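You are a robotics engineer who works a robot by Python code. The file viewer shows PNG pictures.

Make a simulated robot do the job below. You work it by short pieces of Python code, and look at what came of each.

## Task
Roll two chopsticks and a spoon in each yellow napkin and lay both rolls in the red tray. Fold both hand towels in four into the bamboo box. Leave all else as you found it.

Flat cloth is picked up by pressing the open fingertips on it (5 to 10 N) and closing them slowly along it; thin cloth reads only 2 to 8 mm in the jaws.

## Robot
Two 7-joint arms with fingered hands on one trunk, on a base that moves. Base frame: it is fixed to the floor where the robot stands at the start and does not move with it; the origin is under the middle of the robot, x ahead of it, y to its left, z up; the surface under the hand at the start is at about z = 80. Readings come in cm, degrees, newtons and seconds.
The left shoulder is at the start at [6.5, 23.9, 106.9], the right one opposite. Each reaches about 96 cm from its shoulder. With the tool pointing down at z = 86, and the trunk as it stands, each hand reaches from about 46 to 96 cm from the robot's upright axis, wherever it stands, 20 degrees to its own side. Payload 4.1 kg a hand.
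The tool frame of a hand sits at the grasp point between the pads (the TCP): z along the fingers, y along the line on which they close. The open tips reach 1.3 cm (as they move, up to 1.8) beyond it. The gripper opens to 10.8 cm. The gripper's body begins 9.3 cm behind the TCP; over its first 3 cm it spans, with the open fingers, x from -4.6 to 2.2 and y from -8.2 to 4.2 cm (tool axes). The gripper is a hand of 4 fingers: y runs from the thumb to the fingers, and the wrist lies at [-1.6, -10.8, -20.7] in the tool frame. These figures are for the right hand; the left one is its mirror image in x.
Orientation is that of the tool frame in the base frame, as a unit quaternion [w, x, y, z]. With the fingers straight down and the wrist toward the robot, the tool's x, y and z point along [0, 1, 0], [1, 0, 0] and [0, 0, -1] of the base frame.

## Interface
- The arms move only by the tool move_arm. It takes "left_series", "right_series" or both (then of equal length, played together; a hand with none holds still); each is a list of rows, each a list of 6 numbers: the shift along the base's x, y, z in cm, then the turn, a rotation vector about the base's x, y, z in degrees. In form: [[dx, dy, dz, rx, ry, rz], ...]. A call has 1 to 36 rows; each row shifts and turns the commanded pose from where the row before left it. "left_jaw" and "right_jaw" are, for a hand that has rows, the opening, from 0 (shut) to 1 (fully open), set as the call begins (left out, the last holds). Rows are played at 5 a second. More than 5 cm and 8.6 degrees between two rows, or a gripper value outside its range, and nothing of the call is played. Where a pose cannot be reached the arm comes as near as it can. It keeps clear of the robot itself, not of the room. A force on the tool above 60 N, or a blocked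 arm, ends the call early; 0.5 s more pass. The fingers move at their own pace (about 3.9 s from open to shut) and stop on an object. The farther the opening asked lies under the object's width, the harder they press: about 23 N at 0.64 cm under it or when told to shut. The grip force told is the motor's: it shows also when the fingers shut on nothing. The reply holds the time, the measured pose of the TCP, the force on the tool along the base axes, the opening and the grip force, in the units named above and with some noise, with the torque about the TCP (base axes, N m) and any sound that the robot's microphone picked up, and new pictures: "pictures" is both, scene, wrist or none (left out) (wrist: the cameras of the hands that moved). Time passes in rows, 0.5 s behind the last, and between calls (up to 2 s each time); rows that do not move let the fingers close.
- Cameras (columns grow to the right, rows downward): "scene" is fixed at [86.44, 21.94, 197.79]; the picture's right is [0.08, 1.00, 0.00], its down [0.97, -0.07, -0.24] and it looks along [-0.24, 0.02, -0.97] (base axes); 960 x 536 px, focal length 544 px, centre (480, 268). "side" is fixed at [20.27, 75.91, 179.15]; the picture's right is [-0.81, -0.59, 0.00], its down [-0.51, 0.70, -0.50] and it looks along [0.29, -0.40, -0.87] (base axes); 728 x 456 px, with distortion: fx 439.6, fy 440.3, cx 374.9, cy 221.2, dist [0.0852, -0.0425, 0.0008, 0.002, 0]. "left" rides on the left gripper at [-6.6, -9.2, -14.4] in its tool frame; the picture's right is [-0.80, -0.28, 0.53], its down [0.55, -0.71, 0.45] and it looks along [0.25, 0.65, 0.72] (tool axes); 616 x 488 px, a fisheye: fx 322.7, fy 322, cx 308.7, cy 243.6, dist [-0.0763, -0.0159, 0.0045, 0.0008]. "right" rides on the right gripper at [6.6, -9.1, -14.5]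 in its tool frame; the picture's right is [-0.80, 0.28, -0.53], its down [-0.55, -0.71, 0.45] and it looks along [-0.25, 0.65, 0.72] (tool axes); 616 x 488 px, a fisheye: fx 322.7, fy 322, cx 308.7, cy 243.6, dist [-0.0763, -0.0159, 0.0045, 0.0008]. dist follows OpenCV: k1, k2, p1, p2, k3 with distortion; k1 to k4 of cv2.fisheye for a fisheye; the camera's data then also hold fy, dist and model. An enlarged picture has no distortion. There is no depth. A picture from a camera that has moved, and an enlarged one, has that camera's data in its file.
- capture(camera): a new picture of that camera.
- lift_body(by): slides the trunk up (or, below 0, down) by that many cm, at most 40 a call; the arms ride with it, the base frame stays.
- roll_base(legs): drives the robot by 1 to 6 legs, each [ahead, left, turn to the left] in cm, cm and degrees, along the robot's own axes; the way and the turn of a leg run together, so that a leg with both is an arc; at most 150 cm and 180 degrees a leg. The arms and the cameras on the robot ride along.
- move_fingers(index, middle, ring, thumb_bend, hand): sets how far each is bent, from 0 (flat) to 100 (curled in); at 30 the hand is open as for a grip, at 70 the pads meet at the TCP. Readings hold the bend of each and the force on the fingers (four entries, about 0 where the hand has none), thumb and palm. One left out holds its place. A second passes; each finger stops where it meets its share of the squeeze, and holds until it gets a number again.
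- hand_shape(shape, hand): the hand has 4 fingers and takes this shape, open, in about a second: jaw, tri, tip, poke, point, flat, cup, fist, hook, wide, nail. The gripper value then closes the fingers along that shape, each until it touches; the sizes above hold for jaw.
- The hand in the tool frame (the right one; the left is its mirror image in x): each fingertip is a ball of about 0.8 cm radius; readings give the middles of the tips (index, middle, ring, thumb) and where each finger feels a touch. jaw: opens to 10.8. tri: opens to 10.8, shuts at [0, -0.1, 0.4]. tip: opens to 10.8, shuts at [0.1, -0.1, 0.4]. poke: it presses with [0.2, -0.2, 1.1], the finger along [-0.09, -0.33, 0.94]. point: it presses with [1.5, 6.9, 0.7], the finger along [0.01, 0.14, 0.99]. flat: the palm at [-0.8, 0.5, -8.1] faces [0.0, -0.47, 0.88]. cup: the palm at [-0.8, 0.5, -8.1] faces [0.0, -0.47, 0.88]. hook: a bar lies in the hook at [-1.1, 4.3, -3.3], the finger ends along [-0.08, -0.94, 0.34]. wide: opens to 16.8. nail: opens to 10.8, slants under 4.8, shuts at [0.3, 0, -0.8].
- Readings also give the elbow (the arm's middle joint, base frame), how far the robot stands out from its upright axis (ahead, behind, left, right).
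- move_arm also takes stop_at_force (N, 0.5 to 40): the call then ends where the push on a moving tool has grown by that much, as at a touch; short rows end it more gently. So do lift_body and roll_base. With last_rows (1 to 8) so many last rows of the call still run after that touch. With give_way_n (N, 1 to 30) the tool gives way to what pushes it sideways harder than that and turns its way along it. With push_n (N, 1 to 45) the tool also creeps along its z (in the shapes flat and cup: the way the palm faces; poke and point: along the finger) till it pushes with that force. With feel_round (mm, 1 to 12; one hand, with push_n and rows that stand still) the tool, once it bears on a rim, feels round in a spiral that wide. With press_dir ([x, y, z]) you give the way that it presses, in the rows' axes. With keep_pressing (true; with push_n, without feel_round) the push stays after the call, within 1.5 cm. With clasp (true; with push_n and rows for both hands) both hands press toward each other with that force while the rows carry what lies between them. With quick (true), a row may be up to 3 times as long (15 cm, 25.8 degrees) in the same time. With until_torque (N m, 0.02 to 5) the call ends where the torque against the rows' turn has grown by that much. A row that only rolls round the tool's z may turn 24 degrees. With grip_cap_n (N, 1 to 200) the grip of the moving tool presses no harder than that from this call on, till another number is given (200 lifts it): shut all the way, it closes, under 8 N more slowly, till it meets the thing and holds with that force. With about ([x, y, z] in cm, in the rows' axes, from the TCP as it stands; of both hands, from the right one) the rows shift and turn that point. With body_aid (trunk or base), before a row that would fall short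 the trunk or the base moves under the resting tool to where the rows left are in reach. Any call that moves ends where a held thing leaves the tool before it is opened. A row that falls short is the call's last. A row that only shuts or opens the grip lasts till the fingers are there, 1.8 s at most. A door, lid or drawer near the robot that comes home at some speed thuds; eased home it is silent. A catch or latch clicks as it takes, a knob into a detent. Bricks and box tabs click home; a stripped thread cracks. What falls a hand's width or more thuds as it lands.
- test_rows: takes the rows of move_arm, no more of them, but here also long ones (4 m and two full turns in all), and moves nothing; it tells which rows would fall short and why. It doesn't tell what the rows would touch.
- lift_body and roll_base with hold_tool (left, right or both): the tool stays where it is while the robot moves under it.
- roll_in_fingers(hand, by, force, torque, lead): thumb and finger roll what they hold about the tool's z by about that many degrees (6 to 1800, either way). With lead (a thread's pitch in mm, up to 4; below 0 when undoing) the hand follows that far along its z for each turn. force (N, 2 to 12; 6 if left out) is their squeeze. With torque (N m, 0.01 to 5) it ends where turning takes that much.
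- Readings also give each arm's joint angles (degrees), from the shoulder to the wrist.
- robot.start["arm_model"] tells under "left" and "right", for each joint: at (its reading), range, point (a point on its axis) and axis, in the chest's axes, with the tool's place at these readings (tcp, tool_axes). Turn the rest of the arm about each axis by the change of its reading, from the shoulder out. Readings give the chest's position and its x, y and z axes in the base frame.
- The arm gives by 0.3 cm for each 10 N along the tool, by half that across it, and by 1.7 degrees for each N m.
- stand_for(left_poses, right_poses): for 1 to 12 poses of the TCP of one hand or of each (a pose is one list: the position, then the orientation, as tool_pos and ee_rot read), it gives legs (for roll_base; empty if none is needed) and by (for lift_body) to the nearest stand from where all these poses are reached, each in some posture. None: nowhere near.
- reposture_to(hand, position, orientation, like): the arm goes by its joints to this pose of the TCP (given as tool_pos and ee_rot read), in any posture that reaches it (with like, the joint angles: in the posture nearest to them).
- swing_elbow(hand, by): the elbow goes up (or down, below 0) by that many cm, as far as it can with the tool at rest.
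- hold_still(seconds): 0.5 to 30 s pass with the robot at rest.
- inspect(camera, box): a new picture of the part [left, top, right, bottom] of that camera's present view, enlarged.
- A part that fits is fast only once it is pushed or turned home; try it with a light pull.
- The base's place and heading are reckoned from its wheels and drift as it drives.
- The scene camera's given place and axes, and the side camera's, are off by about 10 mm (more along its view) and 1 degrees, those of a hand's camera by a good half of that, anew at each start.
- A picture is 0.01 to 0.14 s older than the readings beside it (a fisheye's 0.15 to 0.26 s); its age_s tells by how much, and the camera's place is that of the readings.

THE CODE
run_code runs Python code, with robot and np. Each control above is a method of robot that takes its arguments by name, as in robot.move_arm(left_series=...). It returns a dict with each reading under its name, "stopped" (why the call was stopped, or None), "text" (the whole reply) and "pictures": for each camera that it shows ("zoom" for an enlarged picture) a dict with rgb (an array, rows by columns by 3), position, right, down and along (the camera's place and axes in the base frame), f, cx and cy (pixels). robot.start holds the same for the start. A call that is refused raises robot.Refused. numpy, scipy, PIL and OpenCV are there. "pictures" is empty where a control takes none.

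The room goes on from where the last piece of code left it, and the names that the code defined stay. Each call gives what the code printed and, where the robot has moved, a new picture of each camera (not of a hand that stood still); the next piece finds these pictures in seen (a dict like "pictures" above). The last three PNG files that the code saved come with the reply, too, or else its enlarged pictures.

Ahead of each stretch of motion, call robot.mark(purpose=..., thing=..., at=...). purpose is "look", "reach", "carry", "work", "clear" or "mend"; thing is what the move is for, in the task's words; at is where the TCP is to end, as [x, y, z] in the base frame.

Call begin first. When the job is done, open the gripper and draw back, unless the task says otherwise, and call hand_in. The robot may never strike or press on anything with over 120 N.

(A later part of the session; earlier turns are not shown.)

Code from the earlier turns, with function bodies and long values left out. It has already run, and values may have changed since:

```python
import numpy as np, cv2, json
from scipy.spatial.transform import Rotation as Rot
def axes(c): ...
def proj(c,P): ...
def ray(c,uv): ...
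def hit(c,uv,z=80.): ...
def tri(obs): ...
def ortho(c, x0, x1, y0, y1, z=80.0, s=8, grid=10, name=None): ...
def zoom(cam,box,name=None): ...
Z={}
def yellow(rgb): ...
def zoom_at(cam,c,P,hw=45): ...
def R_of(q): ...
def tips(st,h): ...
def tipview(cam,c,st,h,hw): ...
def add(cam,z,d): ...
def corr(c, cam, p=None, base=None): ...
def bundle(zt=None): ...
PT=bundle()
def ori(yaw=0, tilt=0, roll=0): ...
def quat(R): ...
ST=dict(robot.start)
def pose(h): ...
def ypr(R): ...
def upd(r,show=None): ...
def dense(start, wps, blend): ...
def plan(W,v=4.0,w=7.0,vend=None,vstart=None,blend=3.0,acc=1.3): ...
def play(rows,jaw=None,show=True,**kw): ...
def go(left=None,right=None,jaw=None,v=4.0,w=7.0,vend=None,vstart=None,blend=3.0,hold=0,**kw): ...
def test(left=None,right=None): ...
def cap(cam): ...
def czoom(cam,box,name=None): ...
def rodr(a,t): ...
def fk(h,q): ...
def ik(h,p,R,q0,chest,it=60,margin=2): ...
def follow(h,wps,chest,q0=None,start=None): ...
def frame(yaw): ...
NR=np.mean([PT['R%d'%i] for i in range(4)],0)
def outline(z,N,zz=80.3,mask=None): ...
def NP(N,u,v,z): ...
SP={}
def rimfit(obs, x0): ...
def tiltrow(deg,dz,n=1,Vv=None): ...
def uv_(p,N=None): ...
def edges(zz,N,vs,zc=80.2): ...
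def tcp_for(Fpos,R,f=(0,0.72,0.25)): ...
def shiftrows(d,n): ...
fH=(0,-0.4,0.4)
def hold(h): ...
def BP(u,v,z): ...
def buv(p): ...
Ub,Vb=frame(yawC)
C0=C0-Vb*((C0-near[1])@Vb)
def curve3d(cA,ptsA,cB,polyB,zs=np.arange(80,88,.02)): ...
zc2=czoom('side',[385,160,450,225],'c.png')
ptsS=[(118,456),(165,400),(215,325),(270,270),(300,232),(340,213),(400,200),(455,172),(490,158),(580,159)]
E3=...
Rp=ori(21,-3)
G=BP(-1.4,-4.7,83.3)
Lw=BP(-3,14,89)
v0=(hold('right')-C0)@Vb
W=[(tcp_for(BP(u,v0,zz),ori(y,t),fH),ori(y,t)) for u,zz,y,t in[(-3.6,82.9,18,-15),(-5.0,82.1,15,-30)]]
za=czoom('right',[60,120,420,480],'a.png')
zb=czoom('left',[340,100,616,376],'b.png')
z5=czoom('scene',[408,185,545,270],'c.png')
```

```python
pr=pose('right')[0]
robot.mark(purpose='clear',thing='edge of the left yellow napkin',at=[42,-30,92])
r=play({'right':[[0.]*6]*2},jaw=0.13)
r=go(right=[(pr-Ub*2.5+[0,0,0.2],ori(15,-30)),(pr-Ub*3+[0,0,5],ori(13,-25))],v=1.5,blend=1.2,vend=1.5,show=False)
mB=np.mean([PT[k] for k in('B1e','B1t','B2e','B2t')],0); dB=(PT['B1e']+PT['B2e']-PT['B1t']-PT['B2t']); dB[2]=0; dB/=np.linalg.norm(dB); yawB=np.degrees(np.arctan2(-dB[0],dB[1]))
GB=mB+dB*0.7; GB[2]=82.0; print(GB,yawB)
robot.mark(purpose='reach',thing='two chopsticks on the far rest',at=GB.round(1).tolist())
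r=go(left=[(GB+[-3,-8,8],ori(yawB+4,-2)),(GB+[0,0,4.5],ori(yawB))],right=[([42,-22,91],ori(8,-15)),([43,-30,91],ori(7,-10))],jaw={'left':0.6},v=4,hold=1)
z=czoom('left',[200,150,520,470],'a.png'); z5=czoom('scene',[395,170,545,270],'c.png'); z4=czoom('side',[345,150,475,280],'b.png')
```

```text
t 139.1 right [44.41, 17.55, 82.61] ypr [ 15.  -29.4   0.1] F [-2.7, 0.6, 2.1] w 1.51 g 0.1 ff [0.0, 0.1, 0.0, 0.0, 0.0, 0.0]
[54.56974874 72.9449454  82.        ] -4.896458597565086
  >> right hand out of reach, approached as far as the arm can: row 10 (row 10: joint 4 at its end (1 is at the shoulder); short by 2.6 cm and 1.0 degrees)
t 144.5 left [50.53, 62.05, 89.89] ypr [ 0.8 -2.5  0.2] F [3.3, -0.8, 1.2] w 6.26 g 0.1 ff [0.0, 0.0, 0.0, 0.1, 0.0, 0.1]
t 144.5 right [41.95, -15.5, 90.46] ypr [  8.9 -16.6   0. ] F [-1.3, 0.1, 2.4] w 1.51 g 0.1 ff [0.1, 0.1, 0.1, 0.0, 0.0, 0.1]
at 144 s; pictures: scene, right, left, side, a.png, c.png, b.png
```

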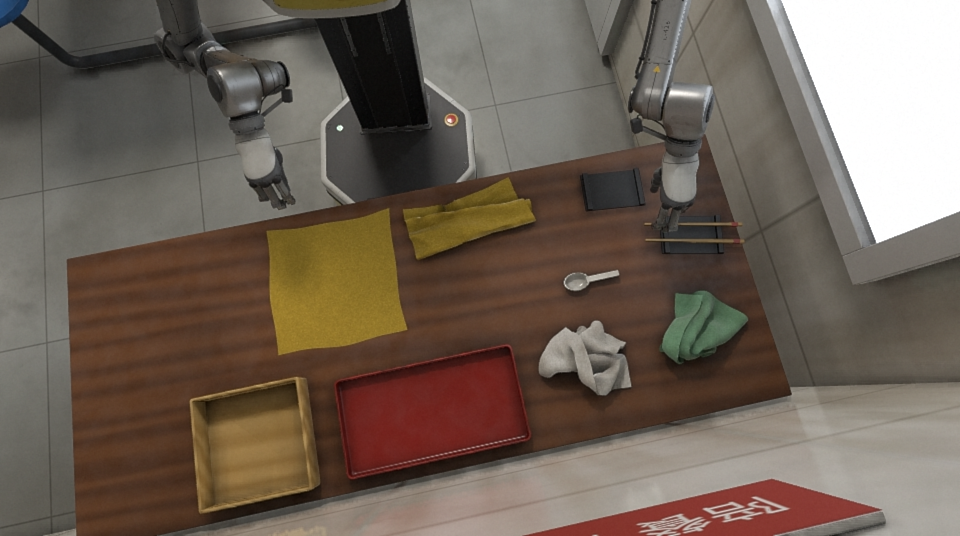

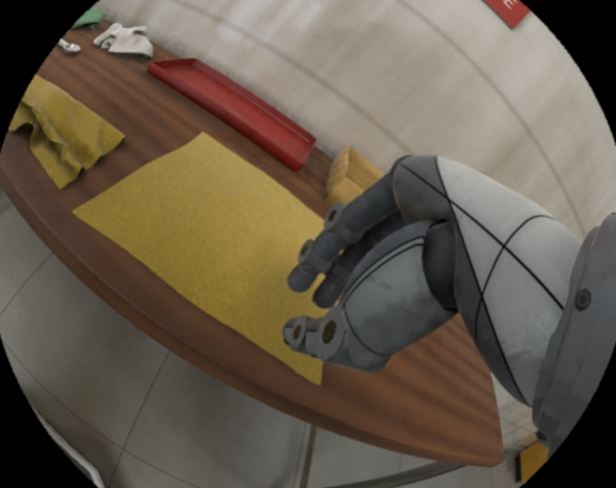

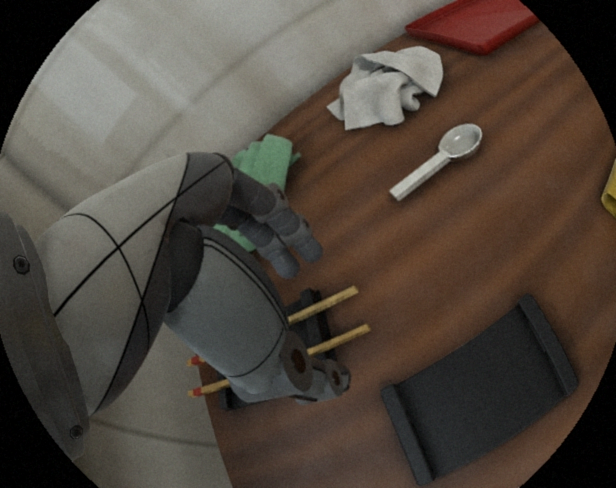

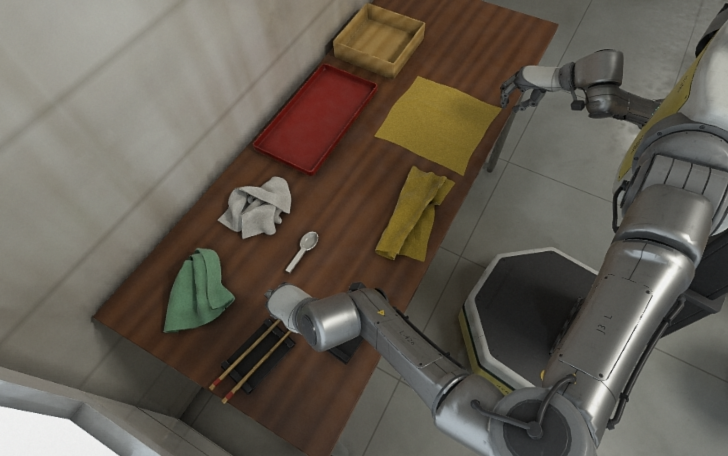

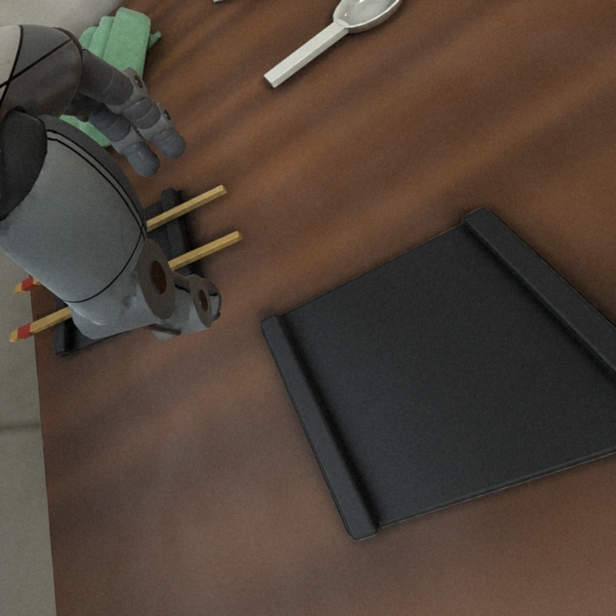

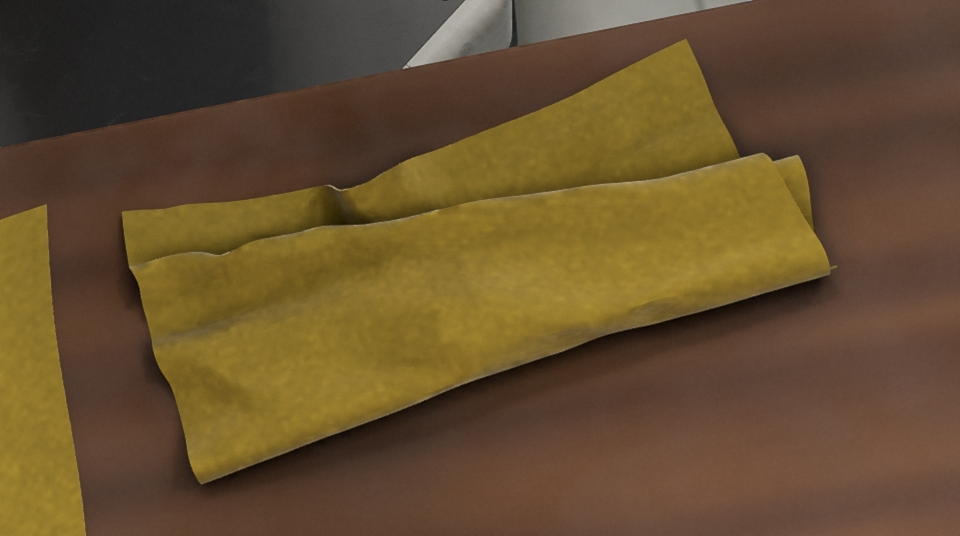

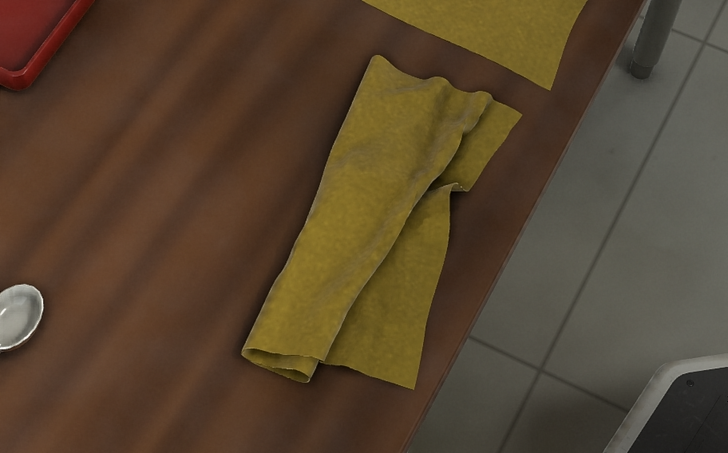

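```python
class Short(Exception): pass
def check(rows):
    hs=list(rows); N=len(rows[hs[0]]); k=int(np.ceil(N/36)); a={}
    for h in hs:
        R_=rows[h]; out=[]
        for i in range(0,N,k):
            d=np.zeros(3); Q=Rot.identity()
            for x in R_[i:i+k]: d+=x[:3]; Q=Rot.from_rotvec(x[3:],degrees=True)*Q
            out.append([float(t) for t in np.r_[d,Q.as_rotvec(degrees=True)]])
        a[h+'_series']=out
    t=robot.test_rows(**a)['text']
    if 'short' in t: raise Short(t)
def go(left=None,right=None,jaw=None,v=4.0,w=7.0,vend=None,vstart=None,blend=3.0,hold=0,chk=True,**kw):
    W={h:x for h,x in(('left',left),('right',right)) if x}
    rows=plan(W,v,w,vend,vstart,blend)
    if chk: check(rows)
    for h in rows: rows[h]+= [[0.]*6]*hold
    return play(rows,jaw,**kw)
print('B tips',tri([(z,(223,187)),(corr(Z['sc_b'],'scene'),(217,298))]),tri([(z,(239,234)),(corr(Z['sc_b'],'scene'),(210,203))]),PT['B2t'],PT['B1t'])
r=go(left=[(GB+[0,0,5],ori(yawB)),(GB+[0,0,1.5],ori(yawB))],v=3,jaw=0.6)
r=go(left=[(GB,ori(yawB))],v=1.0,vend=.5,stop_at_force=6)
r=play({'left':[[0.]*6]*10},jaw=0,grip_cap_n=9)
print(ST['left_fingertips'],ST['left_bend'])
z=czoom('left',[170,190,510,488],'a.png'); z5=czoom('scene',[610,190,770,280],'b.png')
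```

```text
B tips (array([55.43, 61.23, 82.24]), [0.01, 0.01]) (array([51.73, 61.53, 82.2 ]), [0.01, 0.01]) [55.42 61.31 82.16] [51.75 61.59 82.12]
t 146.3 left [54.63, 72.93, 83.47] ypr [-4.8 -0.1 -0.2] F [1.9, 1.1, 0.1] w 6.29 g 0.0 ff [0.0, 0.0, 0.0, 0.0, 0.1, 0.0]
t 147.4 left [54.55, 72.96, 82.02] ypr [-4.8 -0.1 -0.2] F [1.2, 0.1, -0.4] w 6.29 g 0.0 ff [0.0, 0.0, 0.1, 0.0, 0.1, 0.0]
t 154.7 left [54.55, 72.96, 82.02] ypr [-4.8 -0.1 -0.2] F [1.3, 0.1, -0.4] w 0.78 g 8.7 ff [3.1, 4.9, 0.0, 0.0, 8.0, 0.0]
[[-1.01, 0.91, 0.31], [0.91, 0.71, 0.45], [2.69, -0.47, -7.08], [0.01, -1.58, 0.32]] [69.0, 70.0, 100.0, 64.0]
at 157 s; pictures: scene, left, side, a.png, b.png
```

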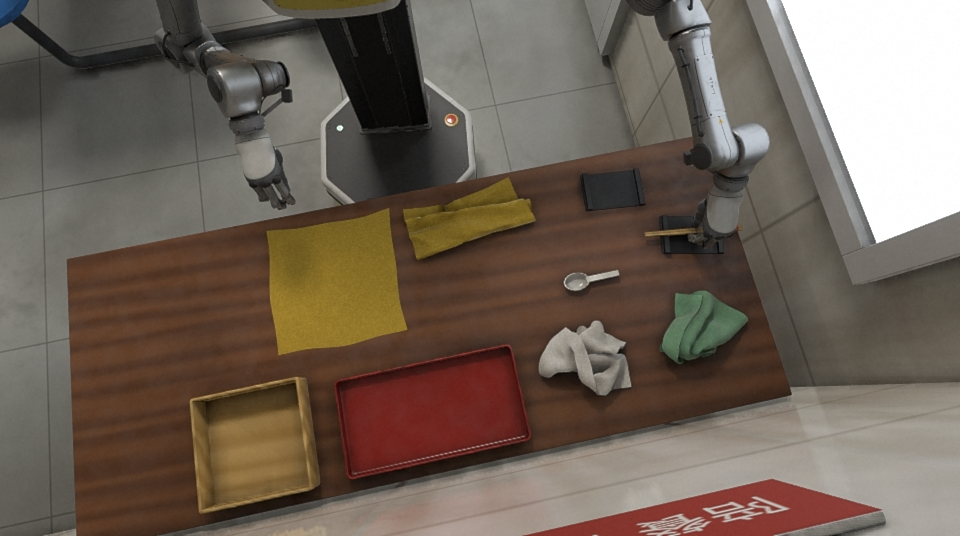

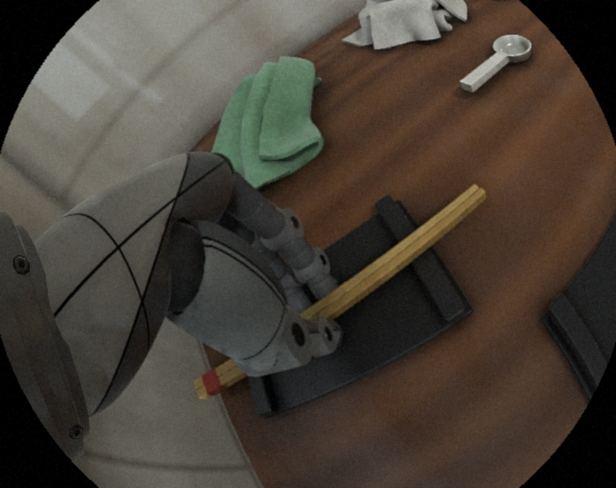

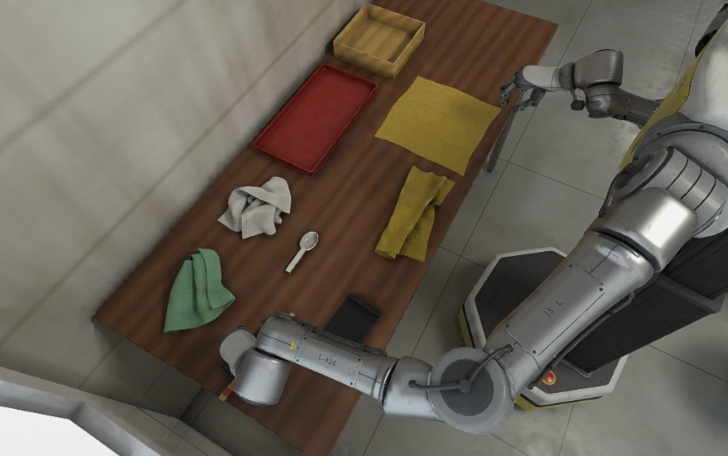

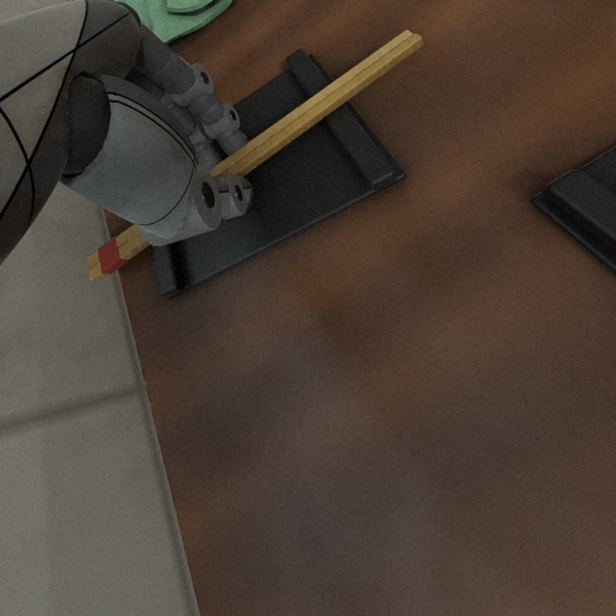

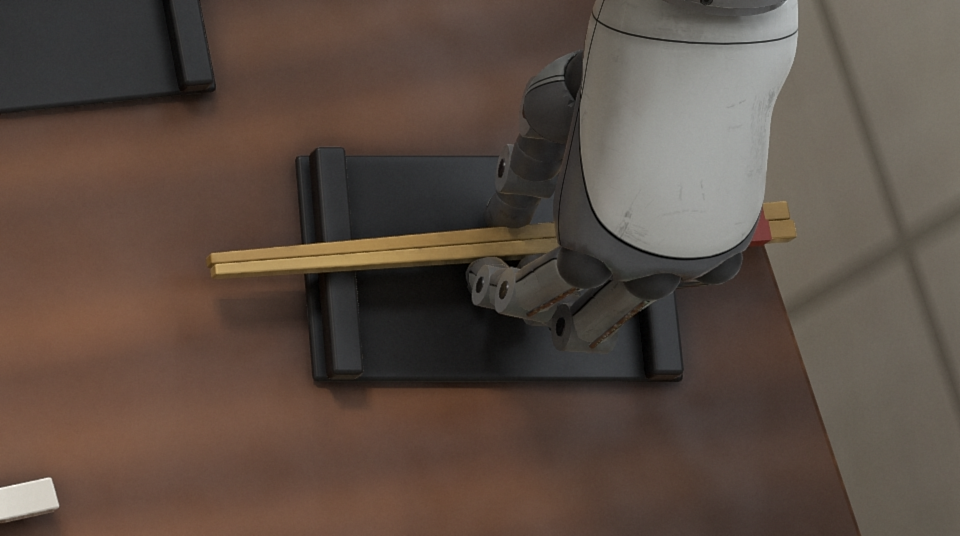

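```python
E=hit(z5,[(212,264),(792,220)],82.2); dd=E[1]-E[0]; yp=np.degrees(np.arctan2(-dd[0],dd[1])); p0,Rh=pose('left'); yh=ypr(Rh)[0]; print(E,yp,yh)
yT=yh+(6.6-yp); off=Rot.from_euler('z',yT-yh,degrees=True).apply(E.mean(0)-p0); off[2]=0
T=NP(NR,-3.0,-0.3,81.65)-off; print(T,yT)
robot.mark(purpose='carry',thing='two chopsticks to the right yellow napkin',at=T.round(1).tolist())
Rw=[47,-36,91]
r=go(left=[(p0+[0,0,6.5],ori(yh)),([56,35,89],ori(yT)),(T+[0,0,6],ori(yT)),(T+[0,0,1.0],ori(yT))],right=[([45,-18,91],ori(8,-12)),(Rw,ori(7,-5)),(Rw,ori(7,-5)),(Rw,ori(7,-5))],v=4)
r=go(left=[(T,ori(yT))],v=.5,vend=.3,stop_at_force=5)
robot.mark(purpose='clear',thing='two chopsticks',at=(T+[0,0,5]).round(1).tolist())
r=play({'left':[[0.]*6]*4},jaw=0.27)
d=SP[2][0]-SP[2][2]; d/=np.linalg.norm(d); G=SP[2][1]+d*2.3; yawS=np.degrees(np.arctan2(-d[0],d[1])); G[2]=81.8; G[0]-=.05; print(G,yawS)
robot.mark(purpose='reach',thing='spoon',at=G.round(1).tolist())
r=go(left=[(T+[0,0,6],ori(yT)),(G+[0,0,6],ori(yawS)),(G+[0,0,2.5],ori(yawS))],v=4)
z=czoom('scene',[255,200,425,360],'a.png'); z2=czoom('left',[230,160,510,440],'b.png')
```

```text
[[54.1  61.24 82.2 ]
 [54.12 83.1  82.2 ]] -0.052420643665413484 -4.8
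[55.77546618 -7.79659006 81.65      ] 1.852420643665413
t 164.3 left [55.76, -7.87, 82.72] ypr [1.6 0.1 0.2] F [1.5, -0.6, 0.0] w 0.81 g 9.3 ff [3.3, 4.5, 0.0, 0.0, 7.8, 0.0]
t 164.3 right [46.97, -35.99, 90.9] ypr [ 6.8 -5.1 -0.1] F [-0.3, -2.3, 1.4] w 1.51 g 0.0 ff [0.0, 0.0, 0.0, 0.1, 0.1, 0.1]
t 166.2 left [55.77, -7.78, 81.69] ypr [ 1.6 -0.   0.3] F [1.6, -0.6, 0.7] w 0.81 g 8.2 ff [2.9, 4.8, 0.0, 0.0, 7.4, 0.0]
t 168.5 left [55.77, -7.77, 81.7] ypr [1.6 0.1 0.4] F [1.5, -0.6, 0.8] w 2.9 g 0.0 ff [0.1, 0.0, 0.0, 0.0, 0.1, 0.1]
[62.78975321 49.87634567 81.8       ] 6.246315620990095
t 173.7 left [62.84, 49.92, 84.21] ypr [ 6.2  0.1 -0.2] F [1.6, 0.4, 0.6] w 2.9 g 0.0 ff [0.1, 0.0, 0.0, 0.1, 0.0, 0.0]
at 174 s; pictures: scene, right, left, side, a.png, b.png
```

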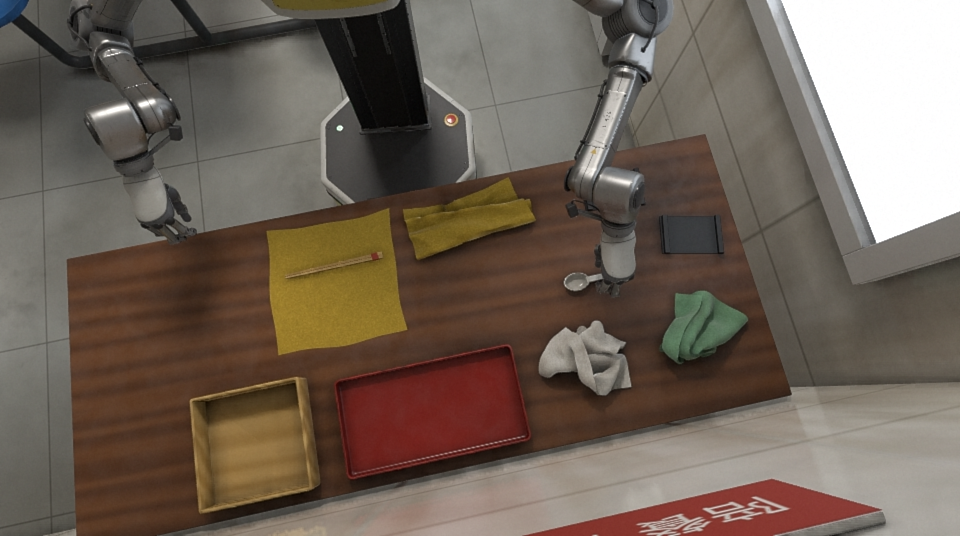

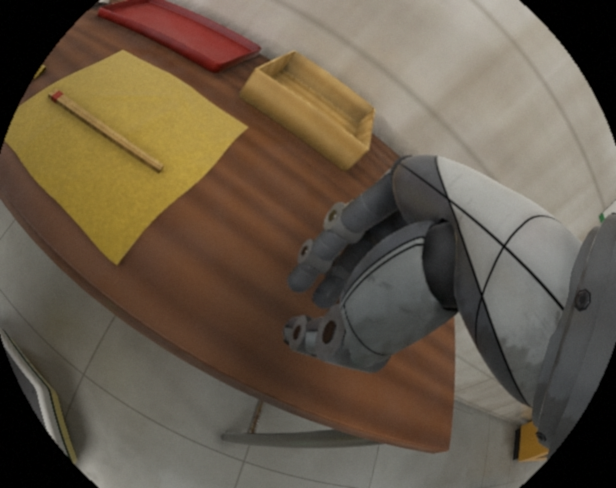

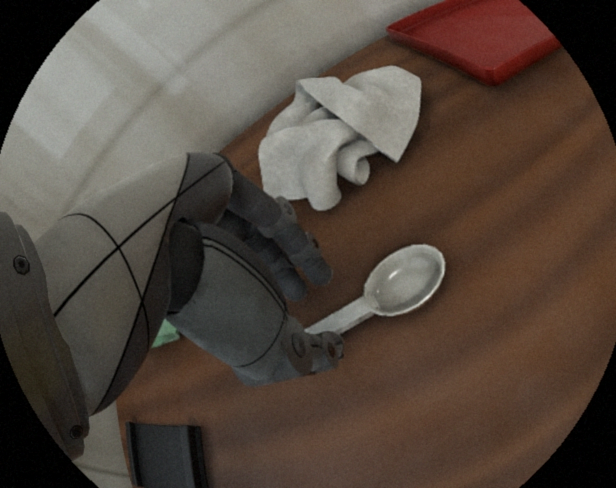

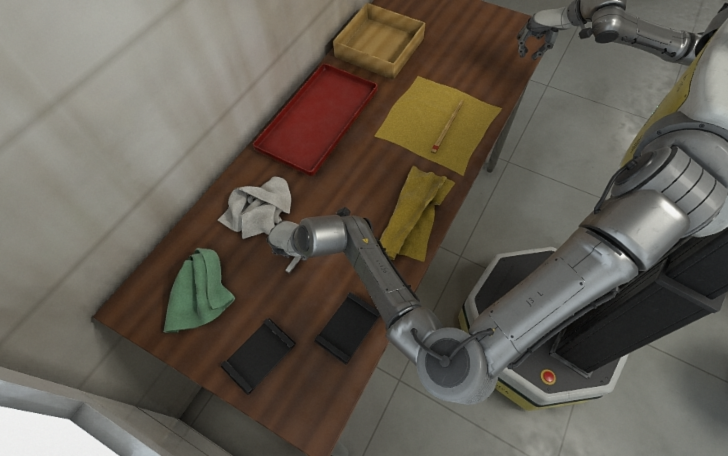

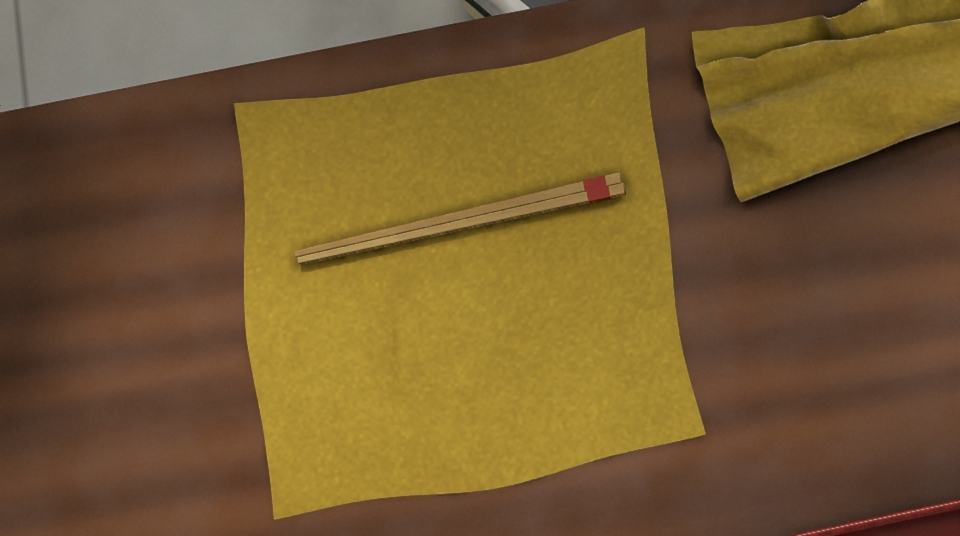

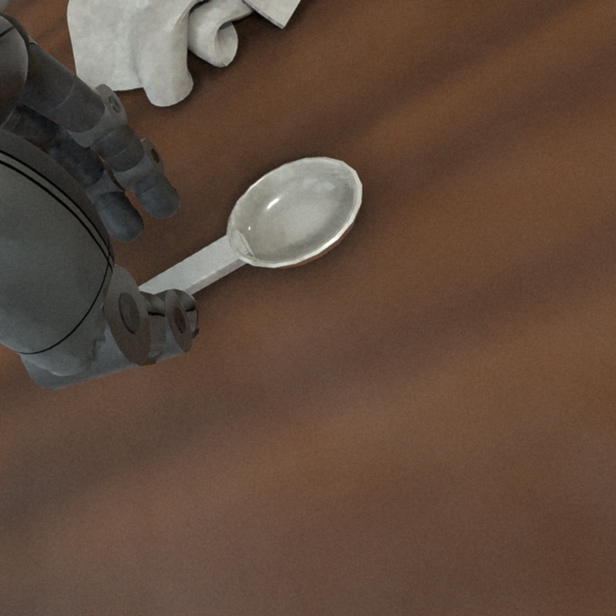

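```python
CH=hit(z,[(297,257),(622,184)],80.9); dd=CH[1]-CH[0]; yawC=np.degrees(np.arctan2(-dd[0],dd[1])); print(uv_(CH,NR).tolist(),yawC)
Z['wt_l1']=czoom('left',[250,50,430,230],'c.png')
r=go(left=[(G+[0,0,-0.05],ori(yawS))],v=1.2,vend=.5,stop_at_force=6)
r=play({'left':[[0.]*6]*5},jaw=0,grip_cap_n=9)
print(ST['left_fingertips'],ST['left_bend'])
z=czoom('scene',[545,235,705,325],'b.png'); z2=czoom('left',[230,160,510,440],'a.png')
```

```text
[[-2.43, -10.64], [-3.36, 11.13]] 8.632194677230721
t 175.1 left [62.82, 49.77, 81.81] ypr [ 6.2  0.1 -0.2] F [2.3, 0.0, 1.5] w 2.9 g 0.0 ff [0.0, 0.0, 0.0, 0.0, 0.1, 0.1]
t 177.2 left [62.81, 49.82, 81.82] ypr [ 6.2  0.1 -0.2] F [2.4, -0.1, 2.0] w 0.7 g 8.7 ff [5.0, 3.8, 0.0, 0.0, 8.7, 0.0]
[[-0.9, 0.96, 0.53], [0.89, 1.02, 0.41], [2.71, -0.64, -6.88], [0.03, -1.45, 0.33]] [68.0, 69.0, 100.0, 66.0]
at 177 s; pictures: scene, left, side, c.png, b.png, a.png
```

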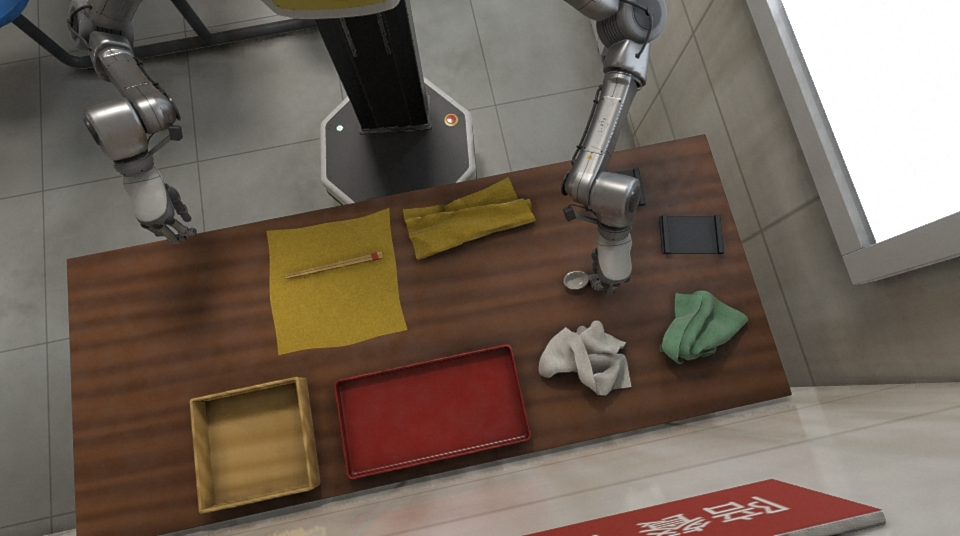

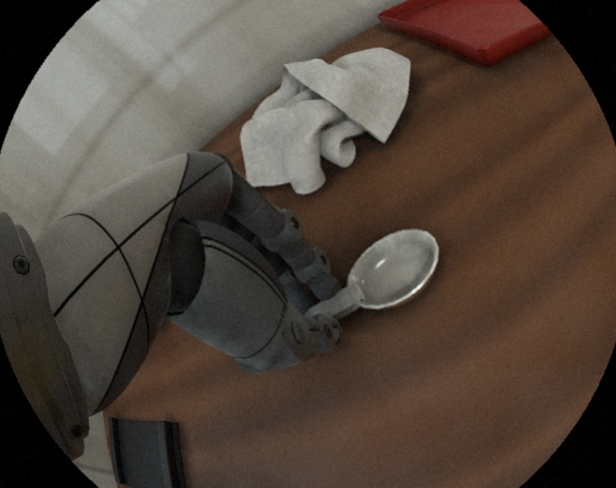

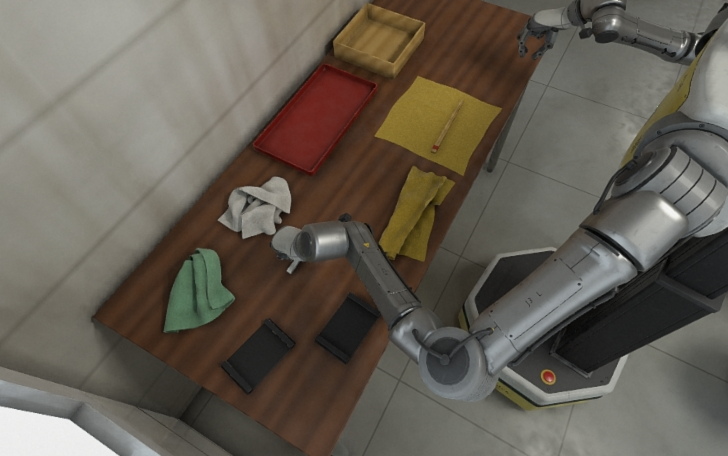

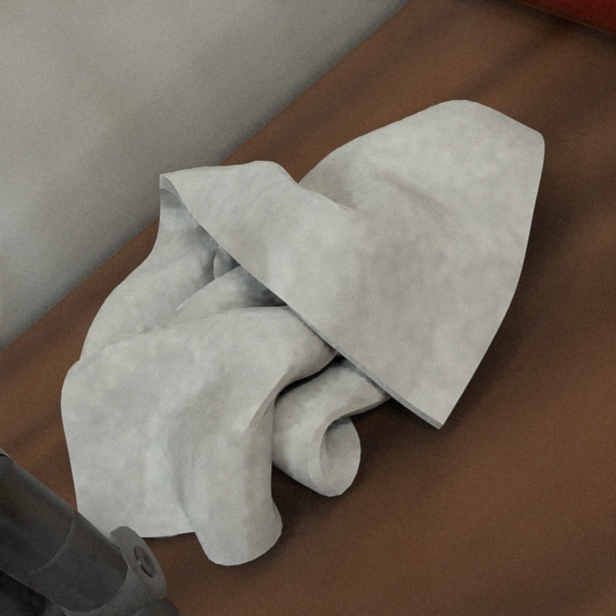

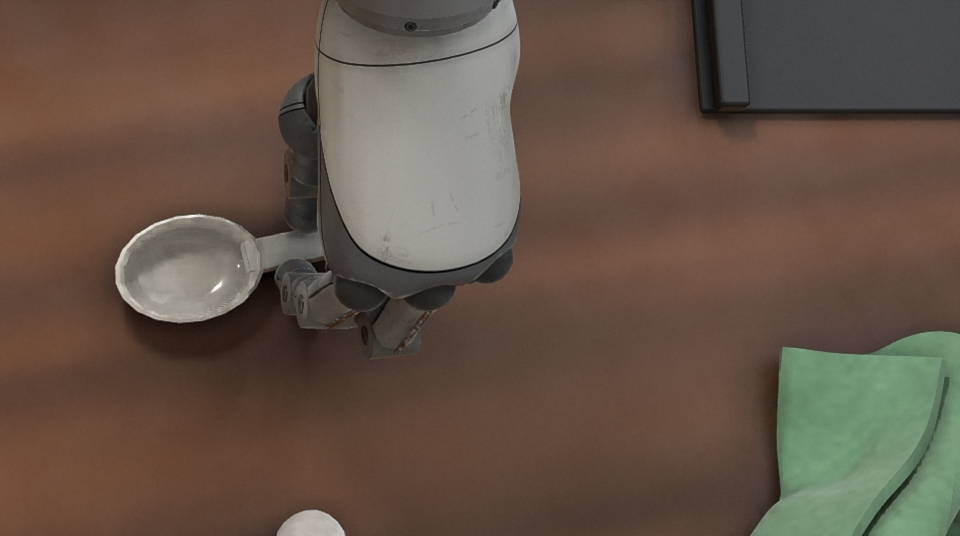

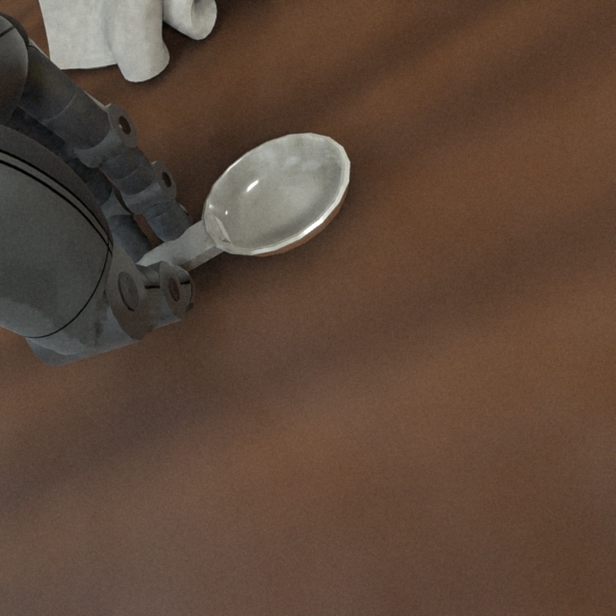

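```python
bw=tri([(z,(188,268)),(z2,(277,192))]); nk=tri([(z,(260,254)),(z2,(209,233))]); tp=tri([(z,(116,279)),(z2,(345,153))]); print(bw,nk,tp)
dd=nk[0]-tp[0]; ysp=np.degrees(np.arctan2(-dd[0],dd[1])); bc=(nk[0]+tp[0])/2; p0,Rh=pose('left'); yh=ypr(Rh)[0]; print(ysp,bc)
yT=yh+(yawC-ysp); off=Rot.from_euler('z',yT-yh,degrees=True).apply(bc-p0); off[2]=0
Ub,Vb=frame(yawC); C0=CH.mean(0); T=BP(0,-1.2,82.6)-off; print(T,yT)
robot.mark(purpose='carry',thing='spoon to the right yellow napkin',at=T.round(1).tolist())
r=go(left=[(p0+[0,0,5.5],ori(yh)),(T+[0,0,5],ori(yT)),(T+[0,0,0.15],ori(yT))],v=4,vend=.3)
z=czoom('scene',[280,220,400,310],'a.png'); z2=czoom('left',[230,160,510,440],'b.png')
```

```text
(array([63.07, 44.73, 81.65]), [0.1, 0.1]) (array([62.77, 47.48, 81.61]), [0.07, 0.07]) (array([63.28, 42.13, 81.65]), [0.03, 0.03])
5.445385905872254 [63.025 44.805 81.63 ]
[55.16164953 -4.27111409 82.6       ] 9.386808771358467
t 182.2 left [55.09, -4.25, 82.72] ypr [ 9.7 -0.2 -0. ] F [2.7, -0.7, 1.4] w 0.67 g 9.1 ff [4.6, 3.7, 0.1, 0.0, 8.1, 0.0]
at 182 s; pictures: scene, left, side, a.png, b.png
```

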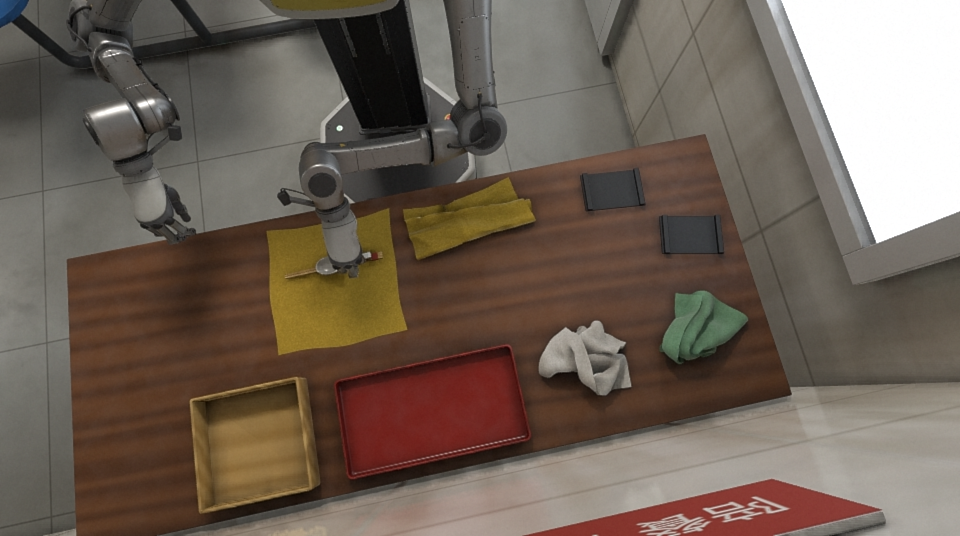

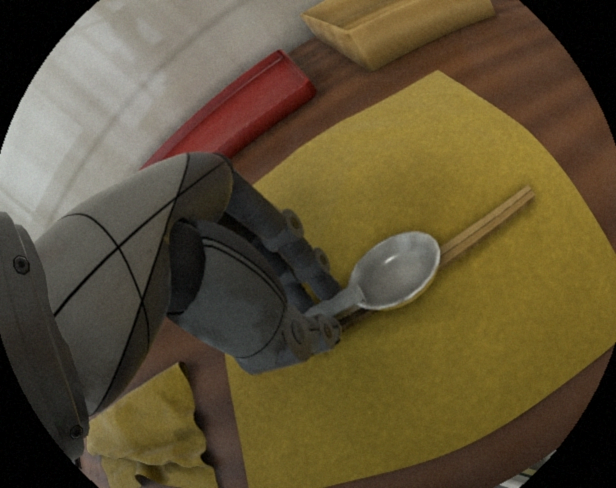

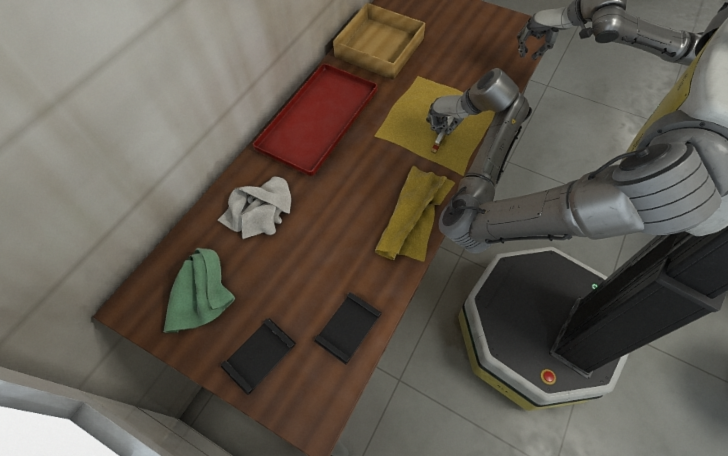

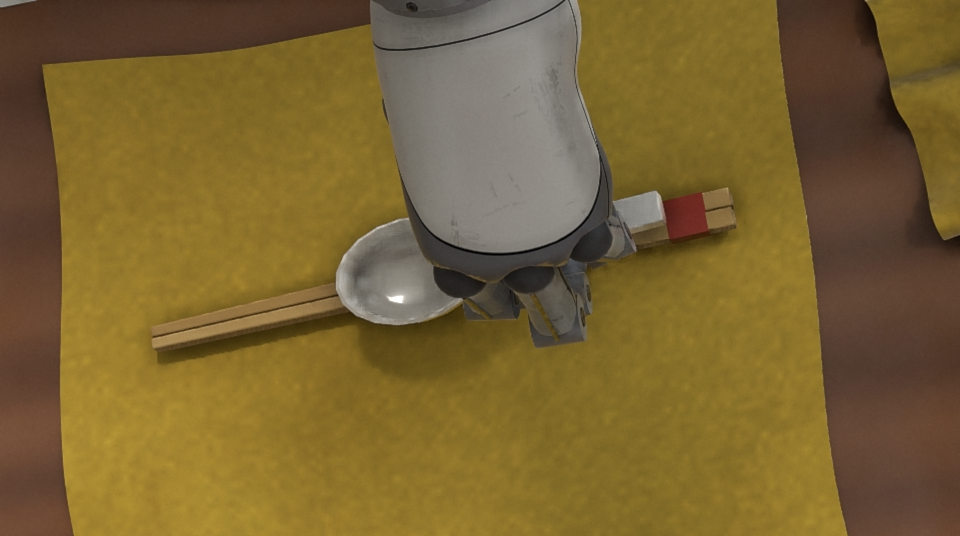

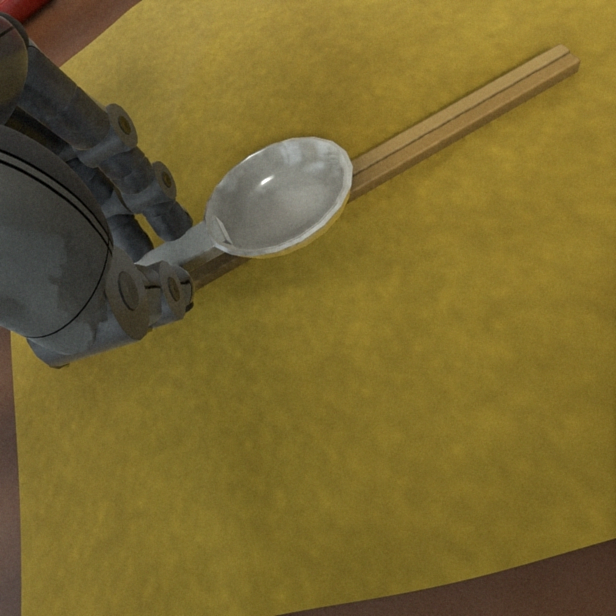

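```python
b=buv(hit(z,[(408,270)],82.4)); print(b)
r=go(left=[(T-Ub*np.clip(b[0][0],-.3,.3)+[0,0,-0.05],ori(yT))],v=.5,vend=.3)
robot.mark(purpose='clear',thing='spoon',at=(T+[0,0,4]).round(1).tolist())
r=play({'left':[[0.]*6]*4},jaw=0.3)
r=go(left=[(T+[0,0,3.2],ori(yT))],v=1.5,vend=1.5,show=False)
fO=(0,4.63,0.42); Rt=ori(7,-15)
FL=NP(NR,-10.65,10.3,81.1); FR=NP(NR,-10.65,-10.3,81.1)
robot.mark(purpose='reach',thing='near edge of the right yellow napkin',at=tcp_for(FL,Rt,fO).round(1).tolist())
r=go(left=[(tcp_for(FL+[1,0,5.5],Rt,fO),Rt),(tcp_for(FL+[0,0,4],Rt,fO),Rt)],right=[(tcp_for(FR+[1,-2,5.5],Rt,fO),Rt),(tcp_for(FR+[0,0,4],Rt,fO),Rt)],jaw=0.72,v=1.7,w=4,hold=1)
for h in('left','right'): T_=tips(ST,h); print(h,uv_(T_,NR).tolist(),T_[:,2].round(2),ST[h+'_fingertips'])
zl_=czoom('left',[230,200,510,480],'a.png'); zr_=czoom('right',[106,200,386,480],'b.png'); z3=czoom('scene',[255,190,425,360],'c.png')
```

```text
[[0.04, -0.99]]
t 182.8 left [55.09, -4.23, 82.58] ypr [ 9.7 -0.1 -0.1] F [2.9, -0.6, 1.8] w 0.67 g 9.1 ff [4.5, 3.6, 0.0, 0.0, 8.3, 0.0]
t 185.0 left [55.09, -4.23, 82.58] ypr [ 9.7 -0.2 -0. ] F [2.9, -0.6, 1.8] w 2.96 g 0.1 ff [0.0, 0.1, 0.1, 0.0, 0.1, 0.0]
t 189.4 left [42.08, 0.52, 84.32] ypr [  7.1 -14.9  -0. ] F [2.6, -0.1, 0.2] w 7.71 g 0.0 ff [0.0, 0.0, 0.0, 0.0, 0.0, 0.0]
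t 189.4 right [44.29, -20.02, 84.35] ypr [  6.9 -14.9   0.3] F [-0.3, -2.3, 3.3] w 7.86 g 0.1 ff [0.1, 0.1, 0.0, 0.0, 0.0, 0.0]
left [[-10.76, 9.36], [-10.73, 11.28], [-17.52, 12.91], [-19.72, 10.74]] [85.08 85.13 89.94 82.86] [[-0.95, 4.55, 0.42], [0.97, 4.62, 0.39], [2.7, -0.67, -6.0], [0.57, -4.65, 0.27]]
right [[-10.81, -9.39], [-10.79, -11.4], [-17.52, -13.19], [-19.67, -11.0]] [85.02 85.07 89.96 82.83] [[0.97, 4.53, 0.52], [-1.04, 4.54, 0.46], [-2.71, -0.73, -6.02], [-0.53, -4.62, 0.34]]
at 189 s; pictures: scene, right, left, side, a.png, b.png, c.png
```

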